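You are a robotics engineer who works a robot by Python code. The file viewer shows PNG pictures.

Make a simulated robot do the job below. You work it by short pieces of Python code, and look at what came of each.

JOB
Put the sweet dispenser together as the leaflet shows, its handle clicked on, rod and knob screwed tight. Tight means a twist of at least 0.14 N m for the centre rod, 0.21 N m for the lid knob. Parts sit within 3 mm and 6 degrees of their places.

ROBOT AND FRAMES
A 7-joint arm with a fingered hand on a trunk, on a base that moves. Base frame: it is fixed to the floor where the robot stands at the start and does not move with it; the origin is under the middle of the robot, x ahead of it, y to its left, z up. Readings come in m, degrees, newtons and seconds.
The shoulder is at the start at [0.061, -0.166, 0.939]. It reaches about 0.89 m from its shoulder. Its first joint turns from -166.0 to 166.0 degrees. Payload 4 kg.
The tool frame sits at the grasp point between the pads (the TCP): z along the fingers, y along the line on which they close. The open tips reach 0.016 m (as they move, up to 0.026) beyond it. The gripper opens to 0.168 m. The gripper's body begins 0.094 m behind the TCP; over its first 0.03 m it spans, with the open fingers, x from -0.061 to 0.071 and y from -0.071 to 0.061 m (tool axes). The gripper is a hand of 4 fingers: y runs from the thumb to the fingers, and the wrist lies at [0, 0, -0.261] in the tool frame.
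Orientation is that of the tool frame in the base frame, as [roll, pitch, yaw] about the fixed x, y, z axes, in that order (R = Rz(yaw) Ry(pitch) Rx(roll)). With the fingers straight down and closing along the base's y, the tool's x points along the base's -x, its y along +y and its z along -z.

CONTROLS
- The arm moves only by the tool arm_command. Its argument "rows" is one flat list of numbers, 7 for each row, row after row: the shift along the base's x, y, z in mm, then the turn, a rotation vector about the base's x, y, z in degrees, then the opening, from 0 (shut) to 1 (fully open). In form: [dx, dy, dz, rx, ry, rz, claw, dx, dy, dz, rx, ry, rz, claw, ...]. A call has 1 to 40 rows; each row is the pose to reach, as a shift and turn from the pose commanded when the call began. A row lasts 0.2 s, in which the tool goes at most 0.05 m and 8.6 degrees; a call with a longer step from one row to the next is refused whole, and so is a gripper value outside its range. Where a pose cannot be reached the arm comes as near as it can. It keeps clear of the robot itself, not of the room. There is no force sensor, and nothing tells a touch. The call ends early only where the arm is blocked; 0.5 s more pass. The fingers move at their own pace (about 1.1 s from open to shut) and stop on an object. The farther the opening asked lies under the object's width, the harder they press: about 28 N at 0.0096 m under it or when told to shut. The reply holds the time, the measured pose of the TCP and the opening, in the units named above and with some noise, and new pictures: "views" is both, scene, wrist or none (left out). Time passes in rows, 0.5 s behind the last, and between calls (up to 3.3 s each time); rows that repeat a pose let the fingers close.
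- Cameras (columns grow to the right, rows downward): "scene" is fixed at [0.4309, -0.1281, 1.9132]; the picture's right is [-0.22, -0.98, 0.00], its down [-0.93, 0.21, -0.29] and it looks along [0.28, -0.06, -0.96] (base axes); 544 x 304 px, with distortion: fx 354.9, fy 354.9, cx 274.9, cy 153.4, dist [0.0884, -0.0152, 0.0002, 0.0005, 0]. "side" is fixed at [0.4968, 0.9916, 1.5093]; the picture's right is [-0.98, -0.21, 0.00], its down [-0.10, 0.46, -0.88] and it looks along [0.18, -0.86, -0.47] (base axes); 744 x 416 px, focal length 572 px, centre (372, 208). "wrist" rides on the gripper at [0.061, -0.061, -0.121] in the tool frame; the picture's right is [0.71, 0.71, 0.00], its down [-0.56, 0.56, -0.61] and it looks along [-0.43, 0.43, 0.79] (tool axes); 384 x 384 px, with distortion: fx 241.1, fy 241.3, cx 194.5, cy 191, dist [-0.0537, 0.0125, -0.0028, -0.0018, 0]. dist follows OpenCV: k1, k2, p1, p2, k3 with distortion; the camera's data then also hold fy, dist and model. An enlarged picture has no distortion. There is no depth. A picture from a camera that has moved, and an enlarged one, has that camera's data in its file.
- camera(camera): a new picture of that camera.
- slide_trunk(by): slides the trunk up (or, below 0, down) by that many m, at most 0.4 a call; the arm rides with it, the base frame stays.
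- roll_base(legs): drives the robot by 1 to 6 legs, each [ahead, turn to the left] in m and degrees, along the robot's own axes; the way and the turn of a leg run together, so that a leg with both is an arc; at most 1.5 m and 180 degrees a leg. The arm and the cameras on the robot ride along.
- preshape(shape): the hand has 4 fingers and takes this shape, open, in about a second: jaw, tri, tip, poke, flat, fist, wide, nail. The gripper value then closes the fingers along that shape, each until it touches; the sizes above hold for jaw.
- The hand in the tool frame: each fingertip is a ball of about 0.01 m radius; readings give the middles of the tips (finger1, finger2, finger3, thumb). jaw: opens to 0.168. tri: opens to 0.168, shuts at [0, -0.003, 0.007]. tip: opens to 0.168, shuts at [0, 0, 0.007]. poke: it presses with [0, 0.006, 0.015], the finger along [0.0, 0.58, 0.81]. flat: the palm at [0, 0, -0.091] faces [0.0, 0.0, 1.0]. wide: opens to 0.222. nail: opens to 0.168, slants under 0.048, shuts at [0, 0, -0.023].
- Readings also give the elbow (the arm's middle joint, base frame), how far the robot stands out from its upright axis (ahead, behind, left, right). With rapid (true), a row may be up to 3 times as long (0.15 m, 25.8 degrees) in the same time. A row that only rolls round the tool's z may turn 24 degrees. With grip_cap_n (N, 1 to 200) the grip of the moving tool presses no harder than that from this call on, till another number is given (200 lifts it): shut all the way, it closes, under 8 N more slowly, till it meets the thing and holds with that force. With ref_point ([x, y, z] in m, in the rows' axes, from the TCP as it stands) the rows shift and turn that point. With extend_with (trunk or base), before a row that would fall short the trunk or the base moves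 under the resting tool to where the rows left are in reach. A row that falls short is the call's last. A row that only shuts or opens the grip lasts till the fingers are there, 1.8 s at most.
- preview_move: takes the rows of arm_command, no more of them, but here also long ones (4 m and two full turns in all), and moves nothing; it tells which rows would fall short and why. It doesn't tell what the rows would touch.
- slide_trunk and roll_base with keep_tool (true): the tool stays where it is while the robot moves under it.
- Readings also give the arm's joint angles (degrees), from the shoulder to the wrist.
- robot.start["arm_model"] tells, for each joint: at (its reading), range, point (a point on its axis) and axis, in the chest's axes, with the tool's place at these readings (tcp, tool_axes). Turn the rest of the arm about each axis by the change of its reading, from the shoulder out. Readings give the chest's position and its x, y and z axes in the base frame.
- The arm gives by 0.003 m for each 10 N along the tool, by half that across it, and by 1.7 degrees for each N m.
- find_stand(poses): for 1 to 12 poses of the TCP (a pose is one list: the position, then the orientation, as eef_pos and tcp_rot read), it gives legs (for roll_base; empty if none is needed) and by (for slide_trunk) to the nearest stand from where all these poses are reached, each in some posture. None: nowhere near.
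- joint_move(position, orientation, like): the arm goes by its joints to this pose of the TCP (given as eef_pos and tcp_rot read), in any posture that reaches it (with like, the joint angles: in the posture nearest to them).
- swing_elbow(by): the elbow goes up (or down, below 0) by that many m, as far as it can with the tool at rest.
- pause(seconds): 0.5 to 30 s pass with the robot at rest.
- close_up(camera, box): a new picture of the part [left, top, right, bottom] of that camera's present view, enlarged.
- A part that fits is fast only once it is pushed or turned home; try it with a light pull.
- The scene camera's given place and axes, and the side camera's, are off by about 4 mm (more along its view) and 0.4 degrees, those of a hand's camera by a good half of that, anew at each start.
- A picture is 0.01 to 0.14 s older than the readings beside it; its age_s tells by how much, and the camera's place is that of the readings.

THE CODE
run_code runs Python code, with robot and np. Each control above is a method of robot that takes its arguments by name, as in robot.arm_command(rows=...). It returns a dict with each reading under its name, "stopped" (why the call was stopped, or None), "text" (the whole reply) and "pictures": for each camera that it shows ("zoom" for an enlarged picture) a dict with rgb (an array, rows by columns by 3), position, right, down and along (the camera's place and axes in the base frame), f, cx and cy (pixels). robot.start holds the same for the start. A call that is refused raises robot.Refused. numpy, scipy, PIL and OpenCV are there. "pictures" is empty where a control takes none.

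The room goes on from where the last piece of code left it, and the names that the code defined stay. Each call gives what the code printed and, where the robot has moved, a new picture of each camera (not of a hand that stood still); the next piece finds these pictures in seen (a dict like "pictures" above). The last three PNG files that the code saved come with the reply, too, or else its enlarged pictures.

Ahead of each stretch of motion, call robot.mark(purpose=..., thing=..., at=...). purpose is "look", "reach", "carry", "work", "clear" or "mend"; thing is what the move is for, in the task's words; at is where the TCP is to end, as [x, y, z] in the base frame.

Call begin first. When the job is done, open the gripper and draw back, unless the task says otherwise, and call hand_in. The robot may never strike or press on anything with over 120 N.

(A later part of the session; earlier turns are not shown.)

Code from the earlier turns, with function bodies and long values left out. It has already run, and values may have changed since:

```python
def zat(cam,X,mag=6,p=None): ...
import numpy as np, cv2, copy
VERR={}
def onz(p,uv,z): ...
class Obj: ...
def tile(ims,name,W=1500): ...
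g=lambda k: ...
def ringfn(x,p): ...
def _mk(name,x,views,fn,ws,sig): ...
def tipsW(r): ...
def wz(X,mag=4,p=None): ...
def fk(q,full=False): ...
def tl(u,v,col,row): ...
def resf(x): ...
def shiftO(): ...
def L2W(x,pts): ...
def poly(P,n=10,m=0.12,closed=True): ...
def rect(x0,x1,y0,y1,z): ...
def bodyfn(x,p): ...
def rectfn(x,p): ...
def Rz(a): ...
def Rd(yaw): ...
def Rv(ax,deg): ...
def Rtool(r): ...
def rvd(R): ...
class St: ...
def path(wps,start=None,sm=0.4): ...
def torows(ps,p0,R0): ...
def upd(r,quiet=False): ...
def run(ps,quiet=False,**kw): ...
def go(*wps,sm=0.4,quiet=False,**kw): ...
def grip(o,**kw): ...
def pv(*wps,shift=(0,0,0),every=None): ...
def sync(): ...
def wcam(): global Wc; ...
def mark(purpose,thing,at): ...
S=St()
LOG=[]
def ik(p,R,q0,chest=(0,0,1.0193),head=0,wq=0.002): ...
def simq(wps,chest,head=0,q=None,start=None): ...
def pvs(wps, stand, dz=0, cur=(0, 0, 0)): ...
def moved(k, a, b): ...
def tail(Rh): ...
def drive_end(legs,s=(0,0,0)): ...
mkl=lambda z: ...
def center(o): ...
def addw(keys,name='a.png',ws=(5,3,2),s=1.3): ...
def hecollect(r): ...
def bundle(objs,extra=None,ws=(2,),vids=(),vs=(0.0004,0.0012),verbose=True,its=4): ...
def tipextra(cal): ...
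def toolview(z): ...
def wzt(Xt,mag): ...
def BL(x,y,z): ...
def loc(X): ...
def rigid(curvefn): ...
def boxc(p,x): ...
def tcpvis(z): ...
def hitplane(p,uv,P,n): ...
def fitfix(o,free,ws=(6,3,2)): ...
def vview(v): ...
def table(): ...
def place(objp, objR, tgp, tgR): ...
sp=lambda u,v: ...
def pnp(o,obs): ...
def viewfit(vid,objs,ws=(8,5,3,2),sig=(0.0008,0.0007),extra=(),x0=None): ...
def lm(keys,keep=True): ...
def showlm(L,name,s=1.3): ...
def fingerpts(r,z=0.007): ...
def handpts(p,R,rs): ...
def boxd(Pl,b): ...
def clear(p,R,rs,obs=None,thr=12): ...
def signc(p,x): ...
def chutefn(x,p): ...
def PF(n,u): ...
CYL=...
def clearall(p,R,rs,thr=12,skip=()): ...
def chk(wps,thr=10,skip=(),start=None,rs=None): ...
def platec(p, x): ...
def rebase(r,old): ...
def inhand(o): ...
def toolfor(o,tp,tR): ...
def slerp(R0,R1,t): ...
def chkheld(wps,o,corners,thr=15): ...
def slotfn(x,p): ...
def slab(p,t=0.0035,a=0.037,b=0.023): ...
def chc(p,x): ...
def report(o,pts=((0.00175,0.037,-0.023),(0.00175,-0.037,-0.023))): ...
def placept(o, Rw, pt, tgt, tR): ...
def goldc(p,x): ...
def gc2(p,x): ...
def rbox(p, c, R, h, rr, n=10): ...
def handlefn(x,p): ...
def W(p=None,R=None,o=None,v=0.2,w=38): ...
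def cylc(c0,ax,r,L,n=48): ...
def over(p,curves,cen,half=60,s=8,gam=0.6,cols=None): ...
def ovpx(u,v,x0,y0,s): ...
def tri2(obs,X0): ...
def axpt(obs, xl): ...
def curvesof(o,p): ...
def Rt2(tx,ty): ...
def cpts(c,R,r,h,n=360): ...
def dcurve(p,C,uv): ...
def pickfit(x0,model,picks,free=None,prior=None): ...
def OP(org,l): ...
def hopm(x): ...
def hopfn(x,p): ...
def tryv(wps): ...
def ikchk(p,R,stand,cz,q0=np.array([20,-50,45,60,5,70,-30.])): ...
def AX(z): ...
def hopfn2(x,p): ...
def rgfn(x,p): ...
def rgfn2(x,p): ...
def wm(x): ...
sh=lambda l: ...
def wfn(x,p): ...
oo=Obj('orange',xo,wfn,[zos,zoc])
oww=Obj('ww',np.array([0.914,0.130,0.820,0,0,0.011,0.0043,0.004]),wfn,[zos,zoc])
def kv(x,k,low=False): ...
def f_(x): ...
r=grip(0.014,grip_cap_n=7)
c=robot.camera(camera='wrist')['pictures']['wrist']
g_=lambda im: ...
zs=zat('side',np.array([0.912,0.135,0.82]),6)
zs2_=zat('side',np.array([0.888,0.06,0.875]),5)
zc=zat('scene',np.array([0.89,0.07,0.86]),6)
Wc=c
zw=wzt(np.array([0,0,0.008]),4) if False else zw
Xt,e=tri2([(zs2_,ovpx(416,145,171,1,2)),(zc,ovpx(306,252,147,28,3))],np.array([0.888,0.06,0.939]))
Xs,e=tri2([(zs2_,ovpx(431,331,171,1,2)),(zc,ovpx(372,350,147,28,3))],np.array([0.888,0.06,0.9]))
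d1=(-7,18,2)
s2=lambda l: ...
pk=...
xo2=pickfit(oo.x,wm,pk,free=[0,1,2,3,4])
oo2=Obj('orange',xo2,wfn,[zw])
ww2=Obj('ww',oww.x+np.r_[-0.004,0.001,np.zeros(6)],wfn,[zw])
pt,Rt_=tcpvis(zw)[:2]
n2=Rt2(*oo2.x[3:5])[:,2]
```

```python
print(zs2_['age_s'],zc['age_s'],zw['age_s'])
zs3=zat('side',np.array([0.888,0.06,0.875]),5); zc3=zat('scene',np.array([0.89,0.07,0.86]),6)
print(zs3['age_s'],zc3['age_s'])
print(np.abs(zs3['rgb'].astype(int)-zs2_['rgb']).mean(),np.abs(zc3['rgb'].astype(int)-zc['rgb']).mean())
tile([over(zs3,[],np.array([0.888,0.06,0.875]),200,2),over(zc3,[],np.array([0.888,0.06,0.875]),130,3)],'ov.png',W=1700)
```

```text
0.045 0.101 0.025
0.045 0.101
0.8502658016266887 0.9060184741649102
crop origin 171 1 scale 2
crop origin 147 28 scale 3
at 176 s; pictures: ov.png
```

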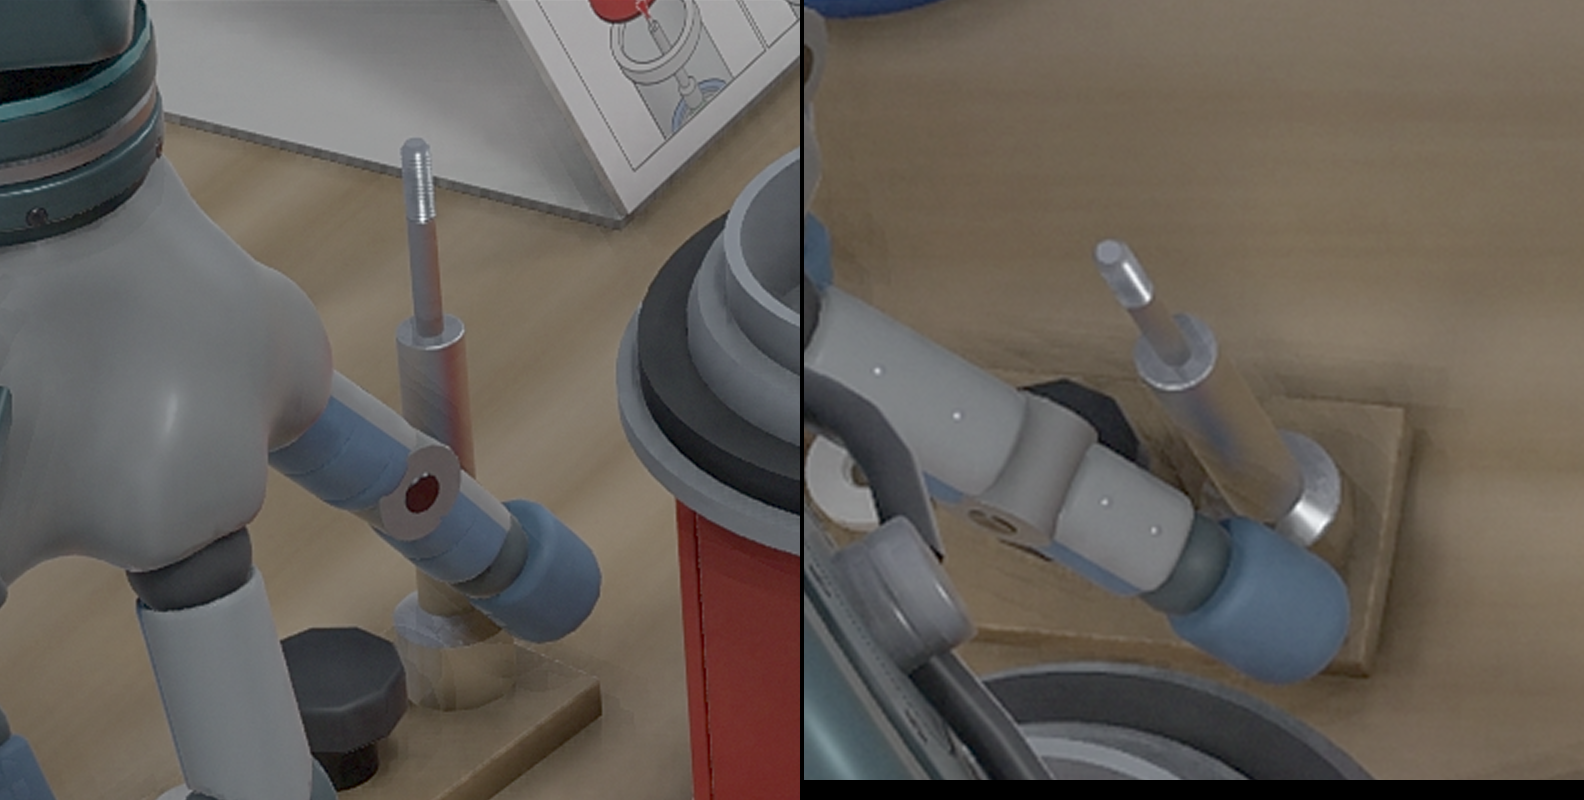

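```python
mark('mend','orange washer',S.p)
r=grip(0.044); hecollect(r)
zs3=zat('side',np.array([0.895,0.09,0.86]),4); zc3=zat('scene',np.array([0.89,0.07,0.86]),6)
tile([over(zs3,[],np.array([0.895,0.09,0.86]),200,2),over(zc3,[],np.array([0.888,0.06,0.875]),130,3)],'ov.png',W=1700)
```

```text
t 176.7 stop None tcp [0.9167 0.1614 0.8259] err mm [-3.1  0.5 -1.7] deg [-0.05 -0.09 -0.2 ] open 0.0437
  q [35.2, -69.6, 50.7, 78.9, 0.1, 50.3, 51.2] chest [0.31, 0.1318, 1.103] tips [[124.0, 0.0, -12.0], [-1.3, 31.1, 6.4], [-122.2, -0.2, -10.8], [0.2, -31.2, 6.9]]
crop origin 171 2 scale 2
crop origin 147 28 scale 3
at 177 s; pictures: scene, wrist, side, ov.png
```

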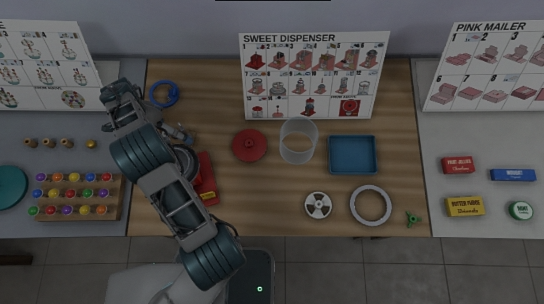

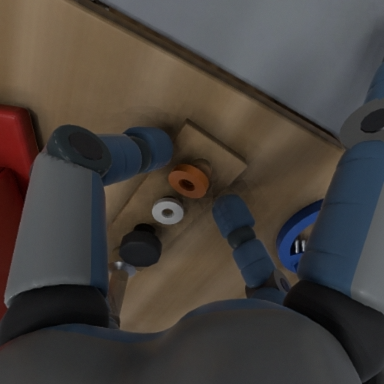

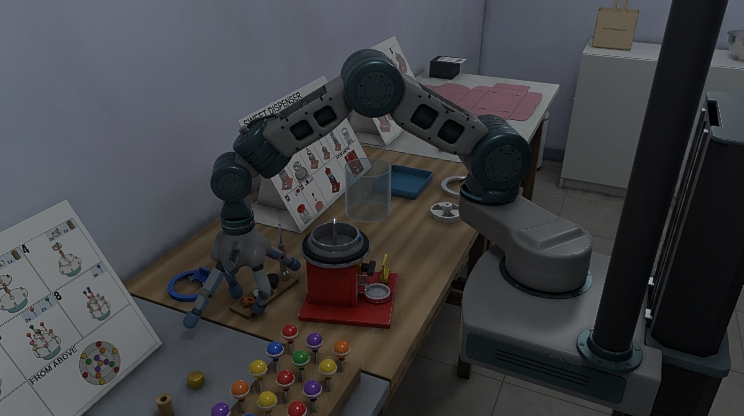

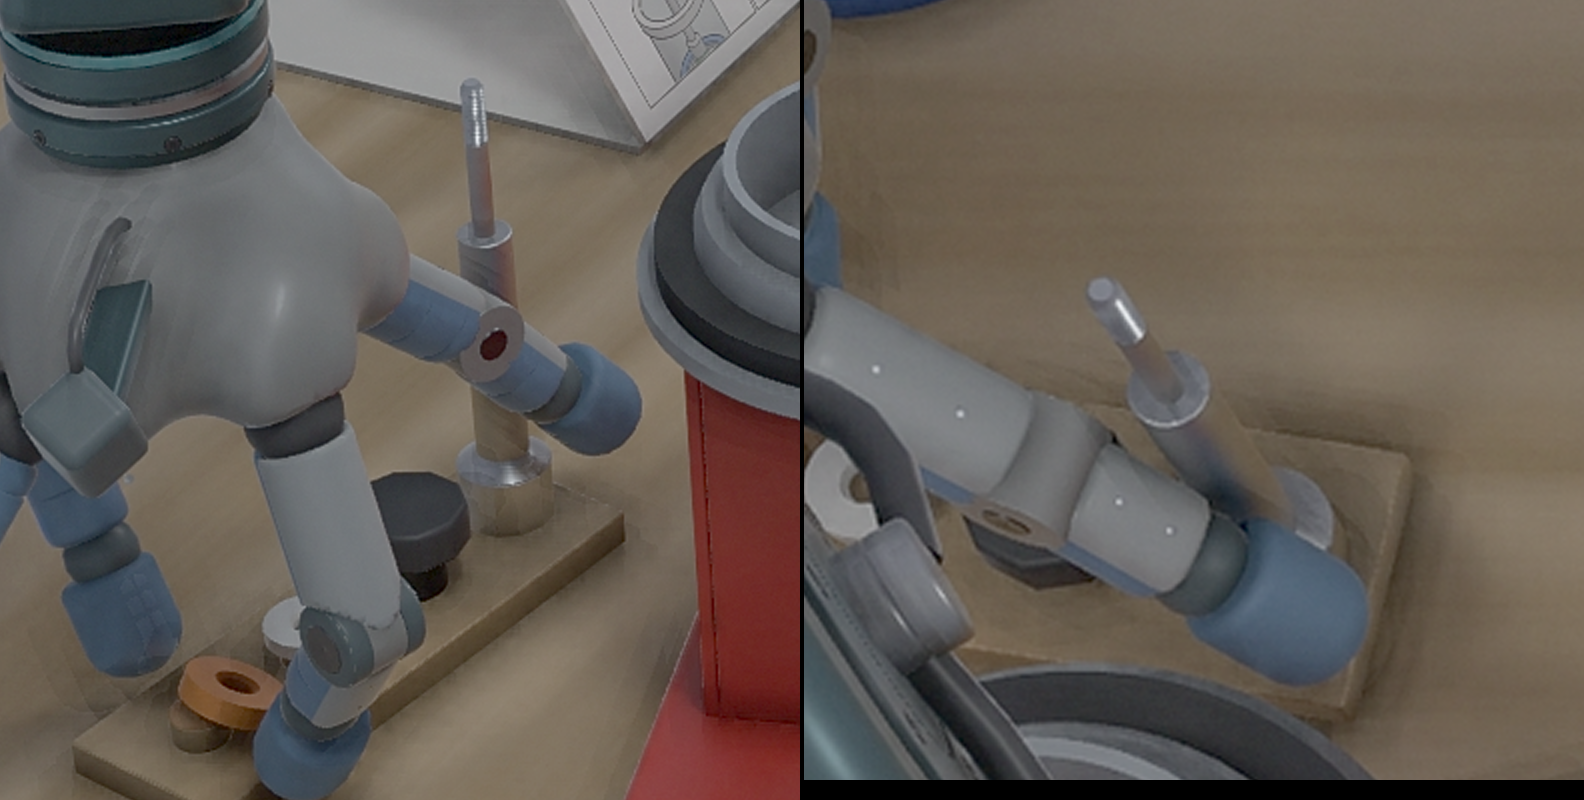

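```python
Xt,e=tri2([(zs3,ovpx(472,85,171,2,2)),(zc3,ovpx(1102-804,291,147,28,3))],np.array([0.888,0.06,0.939])); print('rod top',Xt,e)
Xs,e=tri2([(zs3,ovpx(485,234,171,2,2)),(zc3,ovpx(1169-804,388,147,28,3))],np.array([0.888,0.06,0.9])); print('rod shoulder',Xs,e)
zw=wzt(np.array([0,0,0.008]),4); zs=zat('side',np.array([0.912,0.135,0.82]),6)
oo2=Obj('orange',oo2.x.copy(),wfn,[zw]); fitfix(oo2,[0,1,2,3,4],ws=(12,8,4,2))
ww2=Obj('ww',ww2.x.copy(),wfn,[zw]); fitfix(ww2,[0,1,2],ws=(12,8,4,2))
pt,Rt_=tcpvis(zw)[:2]; n2=Rt2(*oo2.x[3:5])[:,2]
print('tilt',np.degrees(np.arccos(n2[2])),'towards',np.degrees(np.arctan2(n2[1],n2[0])))
omt=Rt_.T@(oo2.x[:3]-n2*0.003-pt); wwt=Rt_.T@(ww2.x[:3]-pt)
print('mid in tool',omt*1000,'ww in tool',wwt*1000, pt)
oo3=Obj('orange',oo2.x+np.r_[-0.0008,0.001,0.0008,np.zeros(5)],wfn,[zs]); fitfix(oo3,[0,2],ws=(4,2))
bc=[np.asarray(onz(zs3,ovpx(u,v,171,2,2),0.808)).ravel() for u,v in [(75,745),(623,515)]]; print(bc)
bc2=[np.asarray(onz(zc3,ovpx(u-804,v,147,28,3),0.808)).ravel() for u,v in [(1408,455),(1345,708),(1250,428),(965,645)]]; print(bc2, np.linalg.norm(bc2[0]-bc2[1]))
tile([over(zw,curvesof(oo2,zw)+curvesof(ww2,zw),oo.x[:3],190,2),over(zs,curvesof(oo3,zs),oo.x[:3],130,3)],'ov.png',W=1700)
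```

```text
rod top [0.8809 0.0607 0.938 ] [-0.2742 -0.1292  0.0873  0.282 ]
rod shoulder [0.8809 0.0606 0.8942] [-0.435  -0.1984  0.1382  0.4554]
orange [ 0.9156  0.1579  0.8193  0.3648 -0.3189  0.013   0.0056  0.0061] ['wrist 0.12px 86/92']
ww [ 0.9084  0.1304  0.819  -0.0029 -0.0021  0.011   0.0043  0.004 ] ['wrist 0.13px 82/92']
tilt 27.761548142732906 towards -131.16062383955122
mid in tool [-3.4351 -2.285   9.2417] ww in tool [-32.2391   5.0659   6.8679] [0.9203 0.1608 0.8259]
orange [ 0.9146  0.1589  0.8203  0.3648 -0.3189  0.013   0.0056  0.0061] ['side 0.10px 82/92']
[array([0.9511, 0.1759, 0.808 ]), array([0.8508, 0.0556, 0.808 ])]
[array([0.8968, 0.036 , 0.808 ]), array([0.8508, 0.0544, 0.808 ]), array([0.9082, 0.0636, 0.808 ]), array([0.8773, 0.12  , 0.808 ])] 0.049517422824597486
crop origin -8 18 scale 2
crop origin 192 109 scale 3
at 177 s; pictures: ov.png
```

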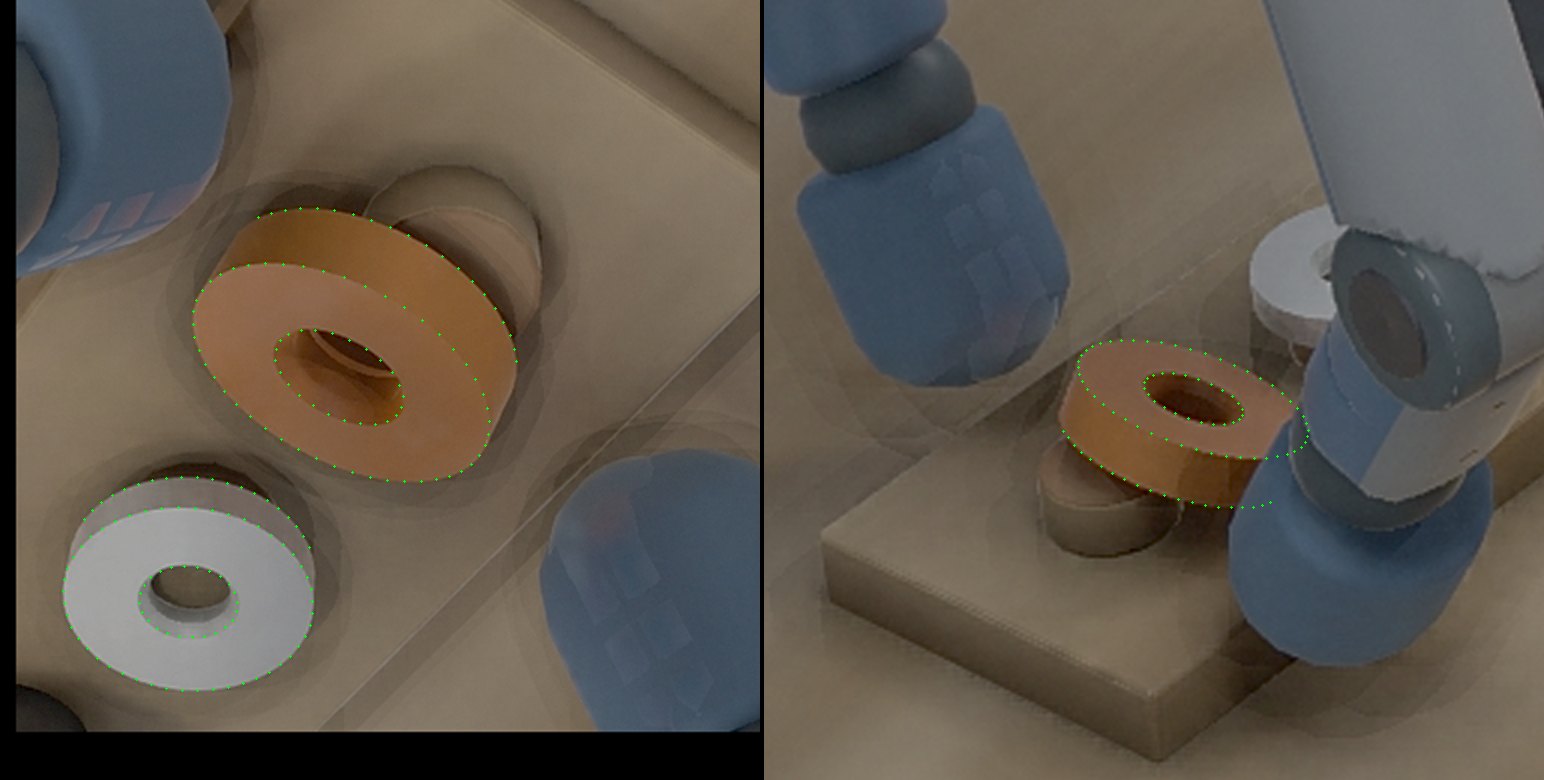

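```python
CYL['crod']=(0.8809,0.0606,0.0075,0.939); CYL['crodfoot']=(0.8809,0.0606,0.012,0.828); CYL['ww']=(0.9076,0.1316,0.0111,0.820); CYL['knob']=(0.894,0.0965,0.016,0.834)
sh_=Rt_@np.r_[omt[:2],0]+0.0012*np.array([np.cos(np.radians(49)),np.sin(np.radians(49)),0])
tg=S.p+np.r_[sh_[:2],0.003]
Ro2=Rd(-129)
for rs_ in ([0.124,0.029,0.124,0.029],[0.097,0.021,0.097,0.021]): print(clearall(tg,Ro2,rs_,thr=20))
mark('mend','orange washer',tg)
r=go(W(S.p+[0,0,0.003],v=0.02),W(tg,Ro2,o=0.040,v=0.02,w=20),sm=0.2); hecollect(r)
zw=wzt(np.array([0,0,0.008]),4); zs=zat('side',np.array([0.912,0.135,0.82]),6)
oo2=Obj('orange',oo2.x.copy(),wfn,[zw]); fitfix(oo2,[0,1,2,3,4],ws=(20,12,8,4,2))
ww2=Obj('ww',ww2.x.copy(),wfn,[zw]); fitfix(ww2,[0,1,2],ws=(20,12,8,4,2))
pt,Rt_=tcpvis(zw)[:2]; n2=Rt2(*oo2.x[3:5])[:,2]
omt=Rt_.T@(oo2.x[:3]-n2*0.003-pt); wwt=Rt_.T@(ww2.x[:3]-pt)
print('mid in tool',omt*1000,'ww in tool',wwt*1000, pt, Rt_.T@n2)
tile([over(zw,curvesof(oo2,zw)+curvesof(ww2,zw),oo.x[:3],190,2),over(zs,[],oo.x[:3],130,3)],'ov.png',W=1700)
```

```text
{'f1-table': 14.9, 'f2-table': 14.9, 'f2-ww': 13.0, 'f3-plate': 16.1, 'f3-table': 14.9, 'f3-crod': 15.1, 'f3-crodfoot': 14.8, 'f3-hopA': 6.9, 'f3-gasket': 10.4, 'th-table': 14.9}
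{'f1-table': 14.9, 'f2-table': 14.9, 'f2-ww': 9.5, 'f3-table': 14.9, 'f3-crod': 16.1, 'f3-crodfoot': 12.6, 'f3-knob': 6.6, 'th-table': 14.9}
t 178.0 stop None tcp [0.9131 0.1598 0.8292] err mm [-3.8 -0.1 -1.4] deg [-0.14 -0.01 -0.2 ] open 0.0412
  q [35.1, -69.5, 49.7, 80.2, 0.1, 50.1, 60.2] chest [0.3101, 0.1317, 1.103] tips [[124.2, 0.2, -13.5], [-0.2, 31.1, 6.5], [-123.8, -0.4, -13.1], [0.4, -31.0, 6.6]]
orange [ 0.9144  0.157   0.8202  0.3654 -0.3179  0.013   0.0056  0.0061] ['wrist 0.10px 89/92']
ww [ 0.9071  0.1295  0.8199 -0.0029 -0.0021  0.011   0.0043  0.004 ] ['wrist 0.14px 82/92']
mid in tool [-1.4733 -0.0068 12.0975] ww in tool [-28.7441  11.694    9.6577] [0.9162 0.1592 0.8296] [-0.4641 -0.0151 -0.8856]
crop origin 18 0 scale 2
crop origin 192 109 scale 3
at 178 s; pictures: scene, wrist, side, ov.png
```

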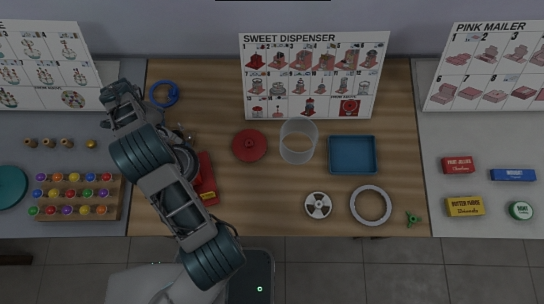

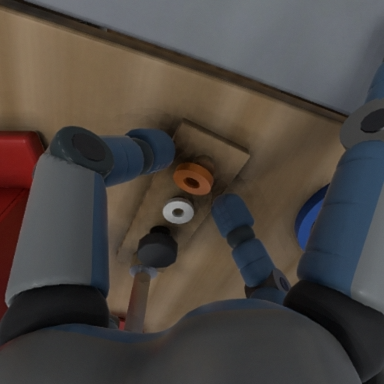

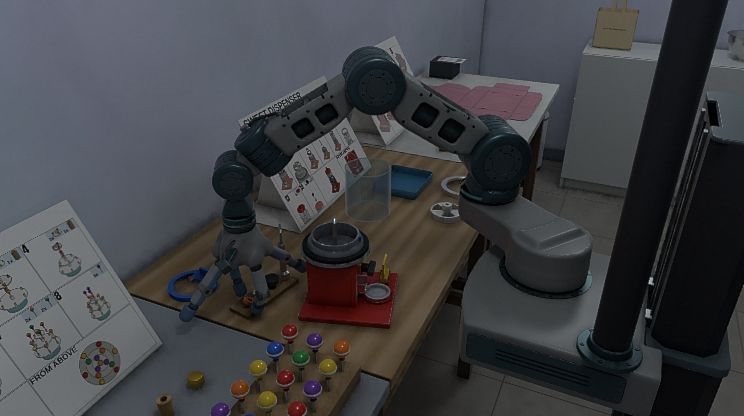

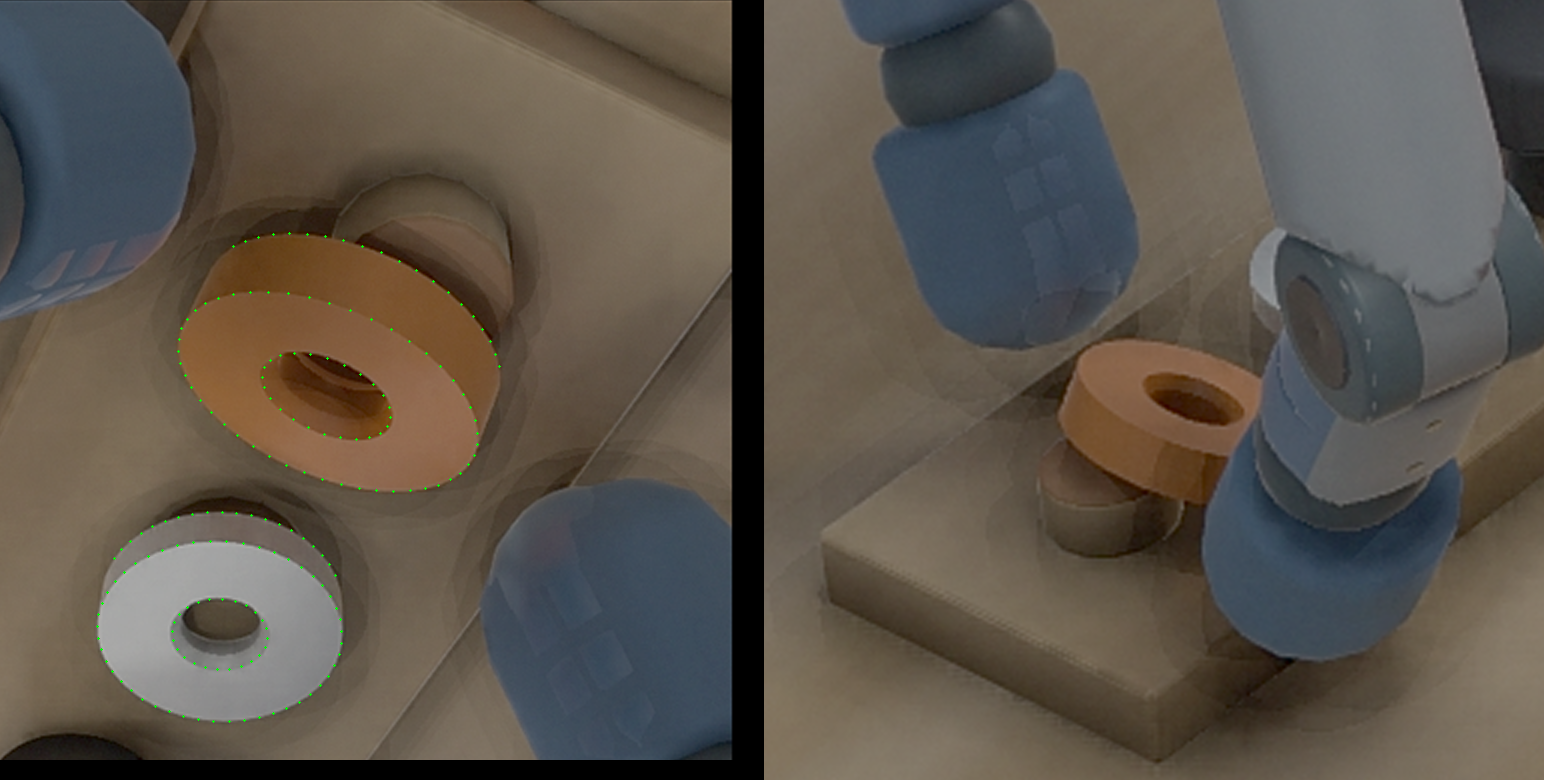

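```python
mark('reach','orange washer',S.p)
r=go(W(S.p+[0,0,-0.0004],o=0.016,v=0.02),grip_cap_n=6); r=robot.pause(seconds=0.6); upd(r); hecollect(r)
zw=wzt(np.array([0,0,0.008]),4); zs=zat('side',np.array([0.912,0.135,0.82]),6)
tile([over(zw,curvesof(oo2,zw)+curvesof(ww2,zw),oo.x[:3],190,2),over(zs,[],oo.x[:3],130,3)],'ov.png',W=1700)
```

```text
t 180.7 stop None tcp [0.9132 0.1598 0.8295] err mm [-3.7 -0.1 -0.7] deg [-0.13 -0.16 -0.2 ] open 0.0236
  q [35.1, -69.5, 49.7, 80.2, 0.1, 50.1, 60.1] chest [0.31, 0.1317, 1.1031] tips [[112.2, 0.4, -3.8], [0.9, 18.3, 5.5], [-109.3, 0.1, -1.6], [0.2, -21.6, 5.8]]
t 181.3 stop None tcp [0.9131 0.1598 0.8295] err mm [-3.8 -0.1 -0.7] deg [-0.13 -0.16 -0.2 ] open 0.0236
  q [35.1, -69.5, 49.7, 80.2, 0.1, 50.1, 60.1] chest [0.31, 0.1317, 1.103] tips [[105.1, -0.1, 0.6], [0.9, 18.3, 5.5], [-99.8, 0.2, 4.3], [0.2, -21.6, 5.8]]
crop origin 18 0 scale 2
crop origin 192 109 scale 3
at 181 s; pictures: scene, wrist, side, ov.png
```

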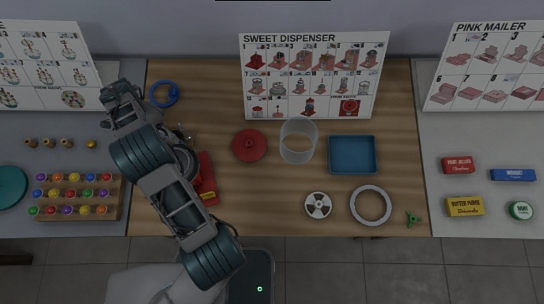

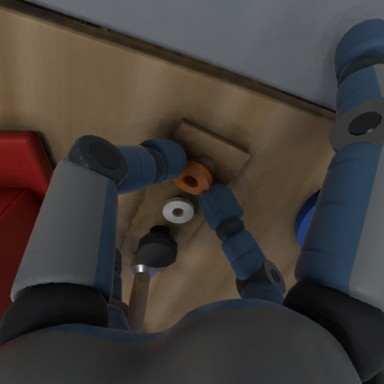

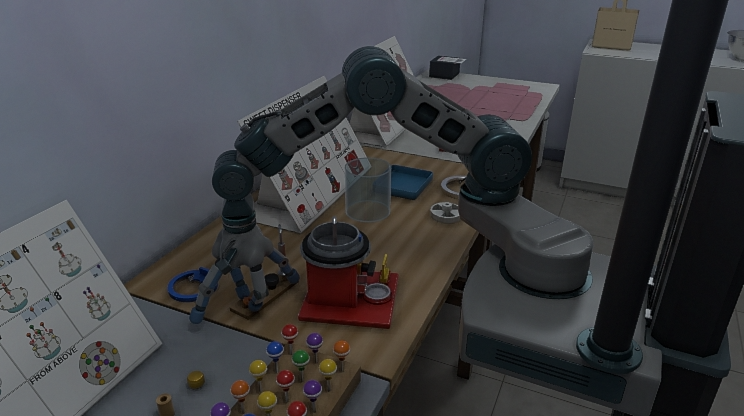

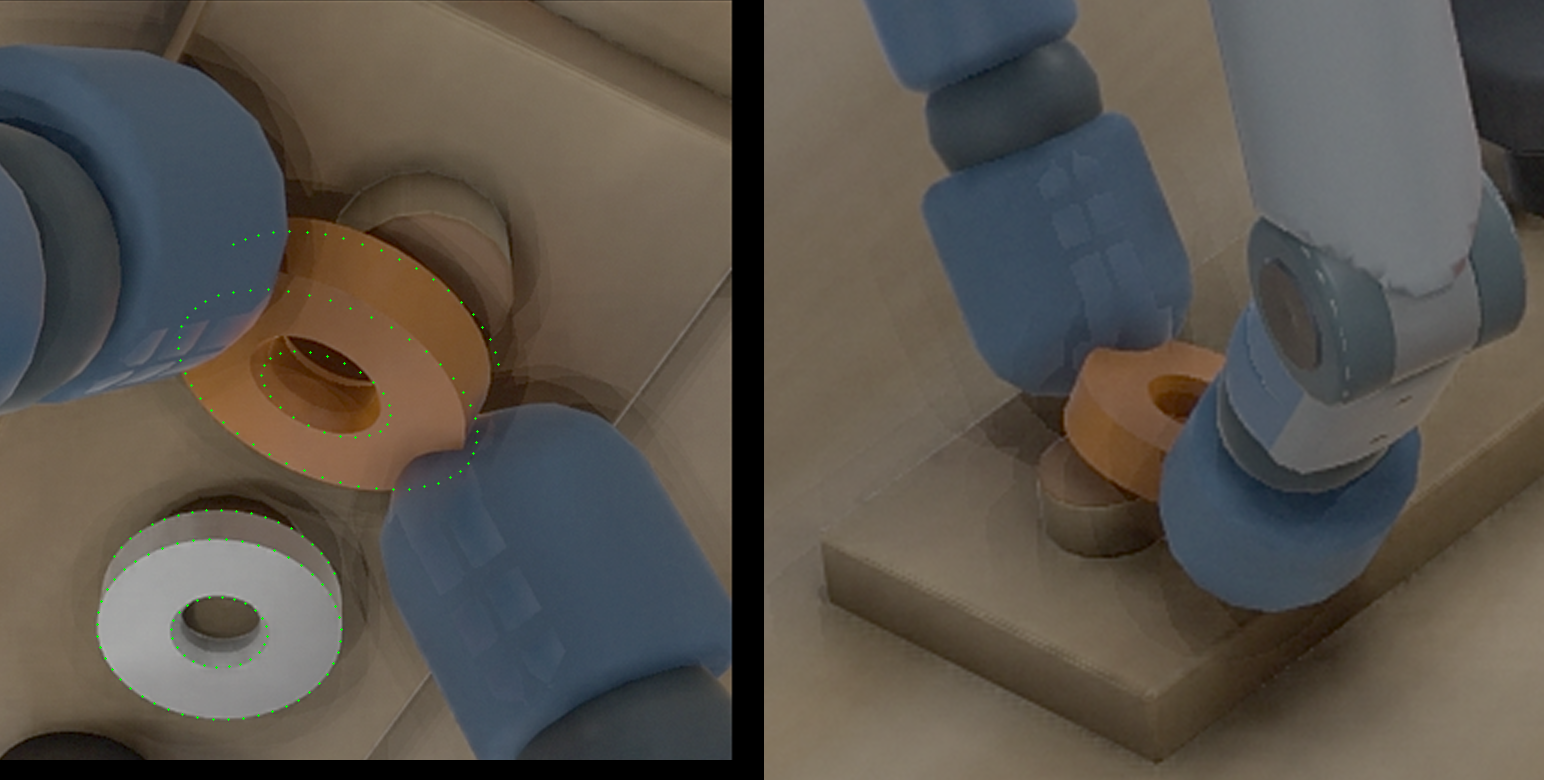

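```python
mark('carry','orange washer',AX(0.985))
r=go(W(S.p+[0,0,0.012],v=0.04),W(S.p+[0.001,0.002,0.04],v=0.09)); hecollect(r)
zw=wzt(np.array([0,0,0.010]),5); zs=zat('side',S.p-[0,0,0.01],6)
tile([over(zw,[],S.p-[0,0,0.01],190,2),over(zs,[],S.p-[0,0,0.01],130,3)],'ov.png',W=1700)
```

```text
t 183.0 stop None tcp [0.9162 0.1624 0.8708] err mm [-1.7  0.5  0.6] deg [-0.13 -0.16 -0.2 ] open 0.017
  q [34.4, -68.8, 44.8, 80.1, 0.1, 55.0, 60.2] chest [0.31, 0.1317, 1.103] tips [[123.3, -0.2, -12.2], [-0.3, 14.6, 6.5], [-123.0, -0.3, -12.1], [0.7, -17.4, 5.9]]
crop origin 10 2 scale 2
crop origin 240 69 scale 3
at 183 s; pictures: scene, wrist, side, ov.png
```

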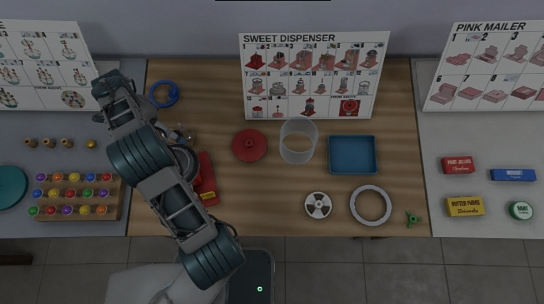

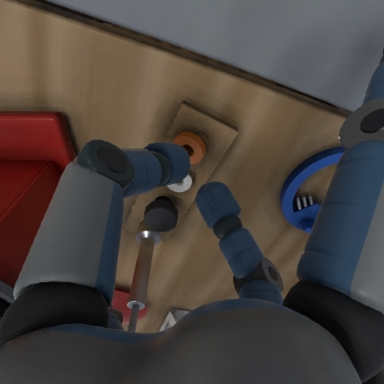

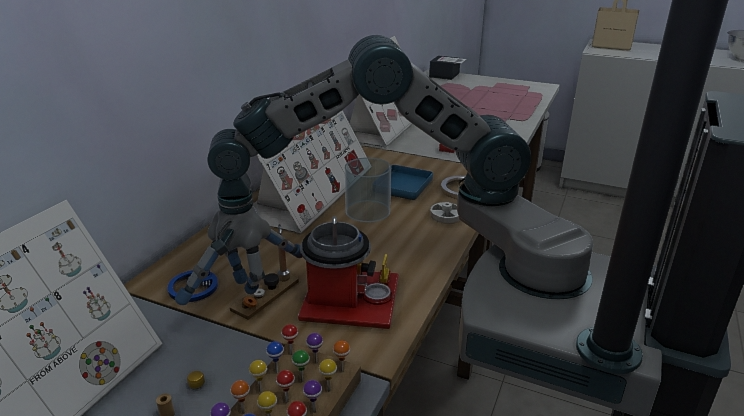

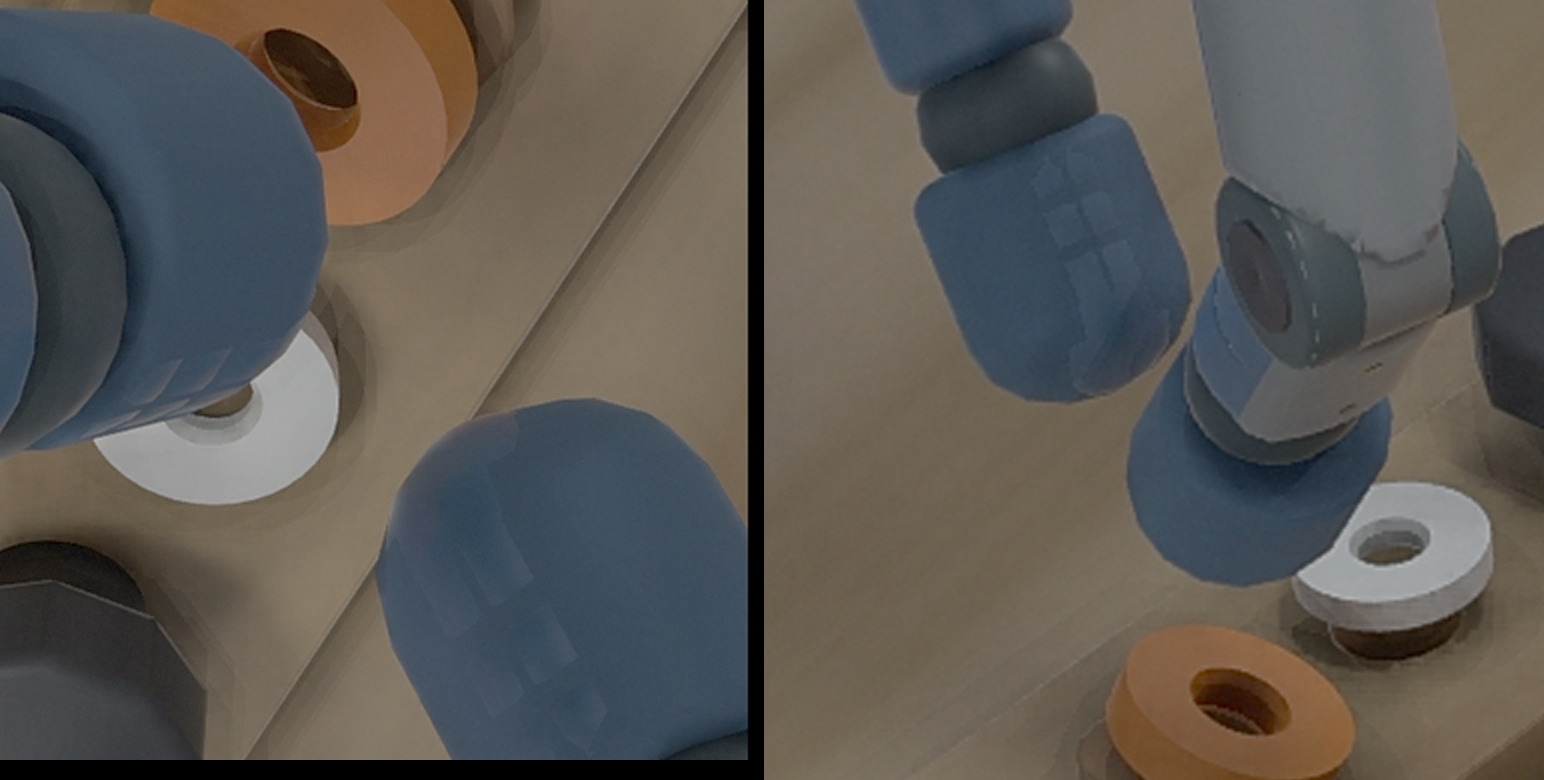

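```python
print(len(LOG),[type(t) for t in LOG[-1]])
seenk=set()
for e in LOG:
    rr=[t for t in e if isinstance(t,dict)]
    if rr and 'shape' in rr[0]:
        x=rr[0]
        if x['shape']!='jaw' or x['opening']<0.05: print(x['clock'],x['shape'],x['opening'],np.round(np.array(x['fingertips'])*1000,1).tolist())
print({k:(v if not isinstance(v,(list,dict)) or len(str(v))<300 else str(v)[:300]) for k,v in robot.start.items() if k not in('pictures','text','arm_model')})
```

```text
86 [<class 'int'>, <class 'numpy.ndarray'>, <class 'numpy.ndarray'>, <class 'numpy.float64'>, <class 'dict'>]
7.1 tip 0.1679 [[121.1, -0.3, -9.3], [0.2, 93.1, 7.1], [-121.4, -0.1, -9.5], [0.0, -92.9, 6.6]]
9.2 tip 0.1012 [[124.7, 0.1, -12.8], [-0.9, 59.5, 7.1], [-123.6, 0.3, -12.9], [0.1, -58.4, 6.9]]
10.7 tip 0.092 [[124.5, -0.9, -12.0], [-0.1, 54.6, 7.0], [-123.8, -0.8, -11.5], [0.3, -56.0, 6.9]]
12.2 tip 0.0751 [[111.8, -0.8, -4.3], [0.5, 47.1, 6.3], [-111.8, 1.1, -4.0], [0.4, -46.1, 6.9]]
16.5 tip 0.0751 [[97.6, 0.3, 5.3], [0.5, 47.1, 6.3], [-96.8, 0.3, 5.0], [0.4, -46.1, 6.9]]
18.7 tip 0.0751 [[97.6, 0.3, 5.3], [0.5, 47.1, 6.3], [-96.8, 0.3, 5.0], [0.4, -46.1, 6.9]]
20.6 tip 0.1085 [[124.0, 0.5, -11.7], [0.0, 63.5, 7.7], [-123.0, -0.4, -11.8], [-0.3, -64.1, 5.9]]
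36.2 jaw 0.0492 [[34.3, -0.4, 6.8], [0.3, 34.5, 7.0], [-34.7, 0.0, 6.8], [-0.6, -34.8, 6.9]]
38.3 jaw 0.0096 [[25.3, 0.0, 5.1], [0.5, 11.8, 6.8], [-26.7, -0.7, 6.0], [0.0, -6.4, 6.8]]
41.0 jaw 0.0101 [[21.4, -0.7, 4.1], [0.2, 13.0, 6.9], [-26.1, 0.0, 5.9], [0.2, -4.6, 5.8]]
42.5 jaw 0.0099 [[21.4, -0.7, 4.1], [0.2, 13.0, 6.9], [-26.1, 0.0, 5.9], [0.2, -4.6, 5.8]]
44.0 jaw 0.0108 [[21.4, -0.7, 4.1], [0.2, 13.0, 6.9], [-26.1, 0.0, 5.9], [0.5, -6.7, 6.3]]
46.5 jaw 0.0484 [[32.5, -0.2, 6.0], [-0.7, 33.3, 7.2], [-33.9, 0.2, 8.1], [0.2, -32.7, 6.1]]
47.7 jaw 0.0484 [[32.5, -0.2, 6.0], [-0.7, 33.3, 7.2], [-33.9, 0.2, 8.1], [0.2, -32.7, 6.1]]
50.9 jaw 0.0463 [[31.6, 0.1, 6.0], [-0.7, 33.3, 7.2], [-32.2, -0.1, 7.5], [0.3, -32.8, 7.0]]
52.1 jaw 0.0432 [[30.5, 0.3, 6.9], [0.2, 31.6, 6.6], [-31.6, -0.9, 6.7], [0.1, -30.9, 7.2]]
53.0 jaw 0.0336 [[23.5, -0.1, 6.2], [0.1, 20.2, 4.5], [-23.7, 0.2, 5.3], [0.3, -22.7, 4.4]]
55.1 jaw 0.0323 [[23.5, -0.1, 6.2], [-0.8, 17.8, 3.8], [-22.5, 0.0, 5.3], [0.1, -12.5, 0.3]]
60.4 jaw 0.0317 [[23.5, -0.1, 6.2], [-0.8, 17.8, 3.8], [-22.5, 0.0, 5.3], [0.2, -13.3, 1.2]]
65.6 jaw 0.0327 [[23.5, -0.1, 6.2], [-0.8, 17.8, 3.8], [-22.5, 0.0, 5.3], [0.7, -13.2, 0.3]]
67.2 jaw 0.0327 [[23.5, -0.1, 6.2], [-0.8, 17.8, 3.8], [-22.5, 0.0, 5.3], [0.7, -13.2, 0.3]]
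69.5 jaw 0.0326 [[23.7, -0.2, 3.6], [-0.8, 17.8, 3.8], [-22.5, 0.0, 5.3], [0.7, -13.2, 0.3]]
71.5 jaw 0.0368 [[28.7, -0.2, 6.6], [0.3, 28.5, 5.9], [-27.6, 0.5, 6.7], [-0.4, -27.9, 7.2]]
78.1 jaw 0.0383 [[28.3, -0.4, 7.6], [-0.1, 28.7, 7.2], [-29.0, 0.4, 6.9], [-0.9, -29.5, 7.6]]
79.4 jaw 0.0388 [[28.3, -0.4, 7.6], [0.4, 27.3, 8.1], [-29.0, 0.4, 6.9], [0.0, -29.6, 6.8]]
80.1 jaw 0.0289 [[27.4, 0.4, 7.4], [1.0, 21.9, 6.2], [-22.3, 0.0, 6.2], [0.3, -23.5, 5.5]]
81.6 jaw 0.0219 [[17.6, -0.3, 5.8], [0.2, 16.2, 5.6], [-16.2, 0.0, 5.4], [0.5, -18.5, 4.9]]
85.0 jaw 0.021 [[20.3, 0.3, 5.9], [-0.5, 20.3, 5.7], [-19.9, 0.2, 5.6], [0.2, -19.7, 6.6]]
85.9 nail 0.1659 [[113.7, 0.1, -4.8], [-0.1, 89.8, 8.1], [-114.9, 0.0, -5.4], [-0.4, -91.9, 6.9]]
87.8 nail 0.0682 [[123.9, -0.2, -13.1], [0.2, 47.1, 4.8], [-124.2, -0.1, -13.3], [-0.2, -42.3, -1.4]]
89.2 tip 0.1647 [[123.9, -0.2, -13.1], [0.5, 88.8, 7.5], [-124.2, -0.1, -13.3], [0.6, -92.2, 7.2]]
93.0 tip 0.0192 [[124.2, 0.3, -13.1], [0.2, 18.5, 6.3], [-124.2, -0.1, -13.3], [0.3, -18.7, 7.0]]
93.6 tip 0.0192 [[124.2, 0.3, -13.1], [0.2, 18.5, 6.3], [-124.2, -0.1, -13.3], [0.3, -18.7, 7.0]]
94.9 tip 0.0071 [[113.9, 0.1, -5.4], [-0.7, 14.9, 6.9], [-114.1, -0.4, -4.0], [-0.1, -13.1, 7.4]]
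95.9 tip 0.0071 [[98.8, -0.4, 4.8], [-0.7, 14.9, 6.9], [-97.6, -0.2, 5.3], [-0.1, -13.1, 7.4]]
97.7 tip 0.0071 [[98.8, -0.4, 4.8], [0.1, 16.2, 6.7], [-97.6, -0.2, 5.3], [-0.1, -13.1, 7.4]]
104.6 tip 0.0071 [[98.8, -0.4, 4.8], [-0.9, 14.5, 7.5], [-97.6, -0.2, 5.3], [-0.1, -13.1, 7.4]]
106.4 tip 0.0071 [[98.8, -0.4, 4.8], [-0.9, 14.5, 7.5], [-97.6, -0.2, 5.3], [-0.1, -13.1, 7.4]]
108.4 tip 0.0071 [[98.8, -0.4, 4.8], [-0.9, 14.5, 7.5], [-97.6, -0.2, 5.3], [-0.1, -13.1, 7.4]]
110.5 tip 0.023 [[123.3, -0.3, -12.9], [0.4, 20.4, 7.8], [-123.3, -0.3, -13.0], [-0.2, -22.0, 7.6]]
114.2 tip 0.0226 [[123.3, -0.3, -12.9], [0.4, 20.4, 7.8], [-123.3, -0.3, -13.0], [0.2, -20.6, 7.1]]
118.2 jaw 0.0331 [[26.1, -0.1, 7.5], [-0.7, 25.6, 7.1], [-26.2, 0.6, 6.8], [1.1, -26.0, 6.3]]
119.6 jaw 0.0329 [[26.7, -0.2, 6.8], [-0.2, 27.1, 7.6], [-26.2, 0.6, 6.8], [1.1, -26.0, 6.3]]
120.9 jaw 0.0218 [[13.6, 0.4, 2.9], [0.3, 16.5, 6.2], [-17.8, 0.5, 6.3], [-0.3, -15.2, 4.5]]
122.8 jaw 0.0216 [[13.6, 0.4, 2.9], [0.3, 16.5, 6.2], [-17.8, 0.5, 6.3], [-0.3, -15.2, 4.5]]
124.4 jaw 0.0205 [[12.5, -0.3, 3.4], [0.3, 16.5, 6.2], [-17.8, 0.5, 6.3], [-0.3, -15.2, 4.5]]
129.9 jaw 0.0206 [[13.8, 0.9, 4.3], [0.6, 16.4, 5.0], [-17.1, 0.2, 4.4], [-0.3, -15.2, 4.5]]
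131.2 jaw 0.0217 [[13.8, 0.9, 4.3], [0.6, 16.4, 5.0], [-17.1, 0.2, 4.4], [-0.3, -15.2, 4.5]]
132.5 jaw 0.0211 [[13.8, 0.9, 4.3], [0.6, 16.4, 5.0], [-17.1, 0.2, 4.4], [-0.3, -15.2, 4.5]]
133.8 jaw 0.0214 [[13.0, -0.2, 3.7], [0.6, 16.4, 5.0], [-17.1, 0.2, 4.4], [-0.3, -15.2, 4.5]]
135.3 jaw 0.0212 [[14.1, -0.6, 3.9], [0.6, 16.4, 5.0], [-17.1, 0.2, 4.4], [-0.3, -15.2, 4.5]]
136.5 jaw 0.0296 [[18.4, 0.8, 5.3], [-0.2, 19.7, 5.4], [-21.7, -0.2, 5.0], [0.2, -20.5, 4.0]]
169.2 tip 0.1663 [[121.1, 0.1, -10.1], [-0.4, 91.3, 7.3], [-121.2, -0.4, -10.3], [-0.3, -91.4, 7.2]]
173.2 tip 0.0395 [[124.9, 0.1, -12.9], [0.0, 29.7, 6.2], [-124.1, -0.4, -13.0], [0.4, -29.4, 6.7]]
174.6 tip 0.0396 [[124.9, 0.1, -12.9], [0.0, 29.7, 6.2], [-124.1, -0.4, -13.0], [0.4, -29.4, 6.7]]
175.7 tip 0.0346 [[114.0, 0.5, -3.8], [-0.8, 25.6, 6.1], [-115.0, -0.1, -4.6], [-0.4, -25.5, 5.7]]
176.7 tip 0.0437 [[124.0, 0.0, -12.0], [-1.3, 31.1, 6.4], [-122.2, -0.2, -10.8], [0.2, -31.2, 6.9]]
178.0 tip 0.0412 [[124.2, 0.2, -13.5], [-0.2, 31.1, 6.5], [-123.8, -0.4, -13.1], [0.4, -31.0, 6.6]]
180.7 tip 0.0236 [[112.2, 0.4, -3.8], [0.9, 18.3, 5.5], [-109.3, 0.1, -1.6], [0.2, -21.6, 5.8]]
181.3 tip 0.0236 [[105.1, -0.1, 0.6], [0.9, 18.3, 5.5], [-99.8, 0.2, 4.3], [0.2, -21.6, 5.8]]
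183.0 tip 0.017 [[123.3, -0.2, -12.2], [-0.3, 14.6, 6.5], [-123.0, -0.3, -12.1], [0.7, -17.4, 5.9]]
{'stopped': None, 'clock': 0.0, 'eef_pos': [0.3412, -0.3551, 1.0504], 'tcp_rot': [179.9, 0.0, 180.0], 'opening': 0.1679, 'shape': 'jaw', 'fingertips': [[0.0934, 0.0006, 0.007], [0.0002, 0.0931, 0.0071], [-0.093, -0.0002, 0.0077], [0.0, -0.0929, 0.0066]], 'joint angles': [89.5, -46.3, 7.6, 82.4, -46.9, 90.0, -86.4], 'elbow': [0.1127, -0.2123, 1.2764], 'trunk travel left (down, up)': [-0.503, 0.087], 'robot x, y, heading': [0.004, -0.0005, 0.1], 'stands out': [0.446, 0.255, 0.267, 0.459], 'chest position': [-0.0002, -0.0006, 1.0193], 'chest axes': [[1.0, 0.0, 0.0], [0.0, 1.0, 0.0001], [0.0, -0.0001, 1.0]]}
at 183 s; pictures: none, as the robot has not moved
```

```python
Xo3=np.array([0.916,0.162,0.816])
zs=zat('side',Xo3,6); zw=wz(Xo3,6)
tile([over(zw,[],Xo3,190,2),over(zs,[],Xo3,65,6)],'ov.png',W=1700)
```

```text
crop origin 4 5 scale 2
crop origin 305 134 scale 6
at 183 s; pictures: ov.png
```

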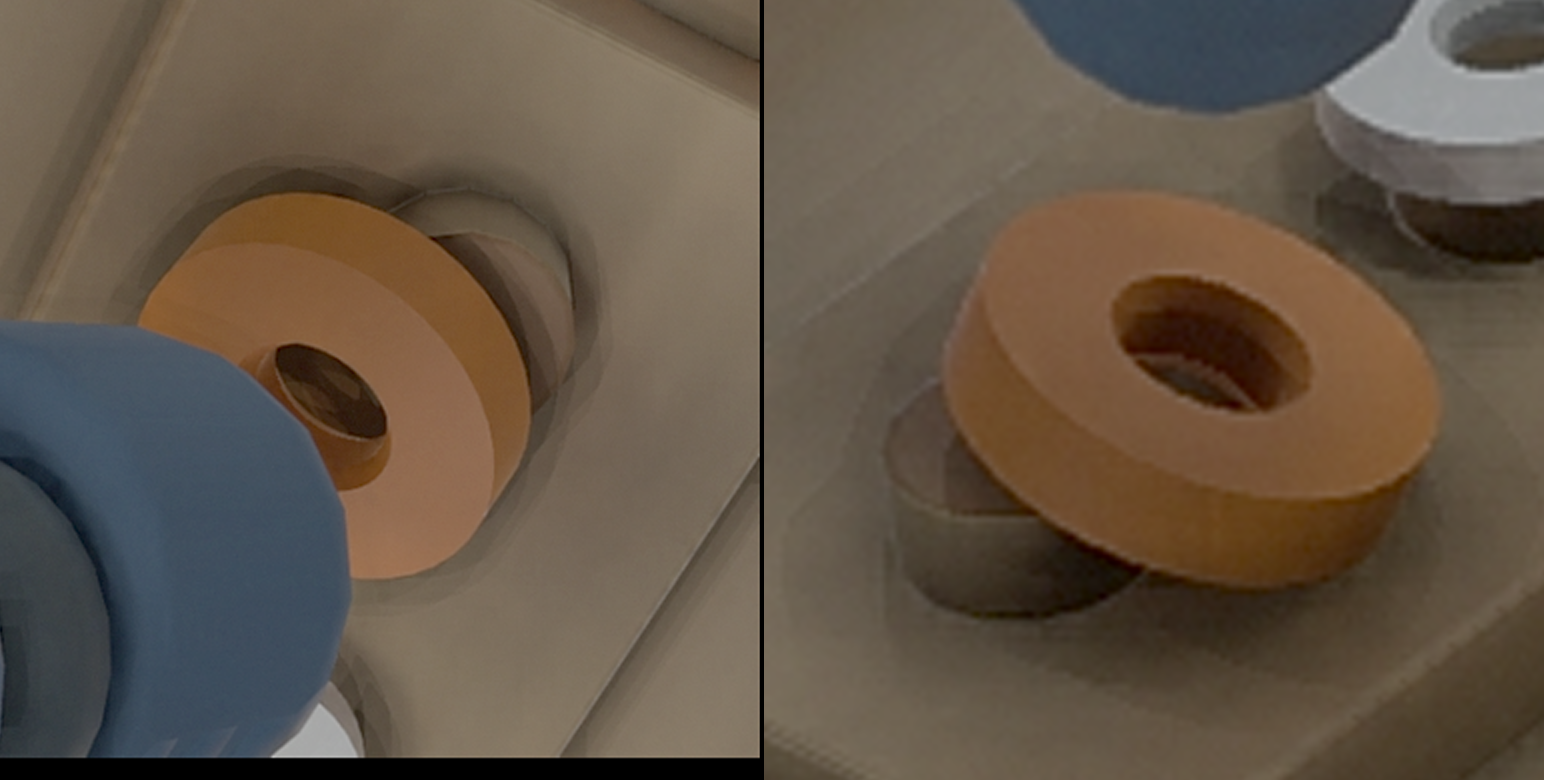

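```python
e1=(305,134,6); e2=(4,5,2)
def wm2(x):
    c=x[:3]; R=Rt2(x[3],x[4]); pc=np.array([x[5],x[6],x[7]]); I=np.eye(3)
    d=dict(o=cpts(c,R,0.013,0),i=cpts(c,R,0.0056,0),b=cpts(c,R,0.013,-0.006),pt=cpts(pc,I,x[8],0),pb=cpts(pc,I,x[8],-x[9]))
    for k in list(d): d['w'+k]=d[k]+x[10:13]
    return d
pk=[(zs,'o',OP(e1,s2([(985,285),(1040,205),(1140,190),(1300,235),(1400,320),(1441,405),(1400,475),(1300,497),(1150,460),(1040,385)]))),(zs,'i',OP(e1,s2([(1112,315),(1175,277),(1270,315),(1312,380),(1250,419),(1160,385)]))),
(zs,'b',OP(e1,s2([(1020,495),(1140,565),(1260,590)]))),(zs,'pt',OP(e1,s2([(885,455),(920,505),(980,517),(930,387)]))),(zs,'pb',OP(e1,s2([(920,595),(1010,617),(1100,598)]))),
(zw,'wo',OP(e2,[(150,300),(200,255),(265,243),(370,285),(460,380),(493,480),(460,552),(385,578)])),(zw,'wi',OP(e2,[(300,343),(360,380),(390,450),(345,490)])),(zw,'wb',OP(e2,[(300,193),(420,225),(500,315)])),
(zw,'wpt',OP(e2,[(450,233),(520,262),(562,335),(550,395)])),(zw,'wpb',OP(e2,[(460,188),(535,212),(572,280)]))]
xq=pickfit([0.913,0.162,0.820,0.25,-0.42,0.922,0.167,0.816,0.007,0.008,0,0,0],wm2,pk,prior=[(7,0.816,0.0001),(10,0,0.002),(11,0,0.002),(12,0,0.002)])
print(xq*1000)
n3=Rt2(*xq[3:5])[:,2]; mid3=xq[:3]-0.003*n3
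print('tilt',np.degrees(np.arccos(n3[2])),'towards',np.degrees(np.arctan2(n3[1],n3[0])),'mid',mid3,'peg-mid',(xq[5:8]-mid3)*1000,np.linalg.norm((xq[5:8]-mid3)[:2]),np.degrees(np.arctan2(*(xq[5:8]-mid3)[[1,0]])))
M=wm2(xq)
tile([over(zw,[M[k][::8] for k in M if k[0]=='w'],Xo3,190,2),over(zs,[M[k][::8] for k in M if k[0]!='w'],Xo3,65,6)],'ov.png',W=1700)
```

```text
rms px 1.39 max 4.34
[ 912.6305  161.847   819.9373  212.7658 -458.6911  921.7588  166.299   816.0056    7.3573    7.2817   -1.0568   -0.3122    1.0294]
tilt 28.97075302927622 towards -155.1155775111352 mid [0.9139 0.1625 0.8173] peg-mid [ 7.8101  3.8405 -1.3071] 0.008703305037975255 26.185027888624735
crop origin 4 5 scale 2
crop origin 305 134 scale 6
at 183 s; pictures: ov.png
```

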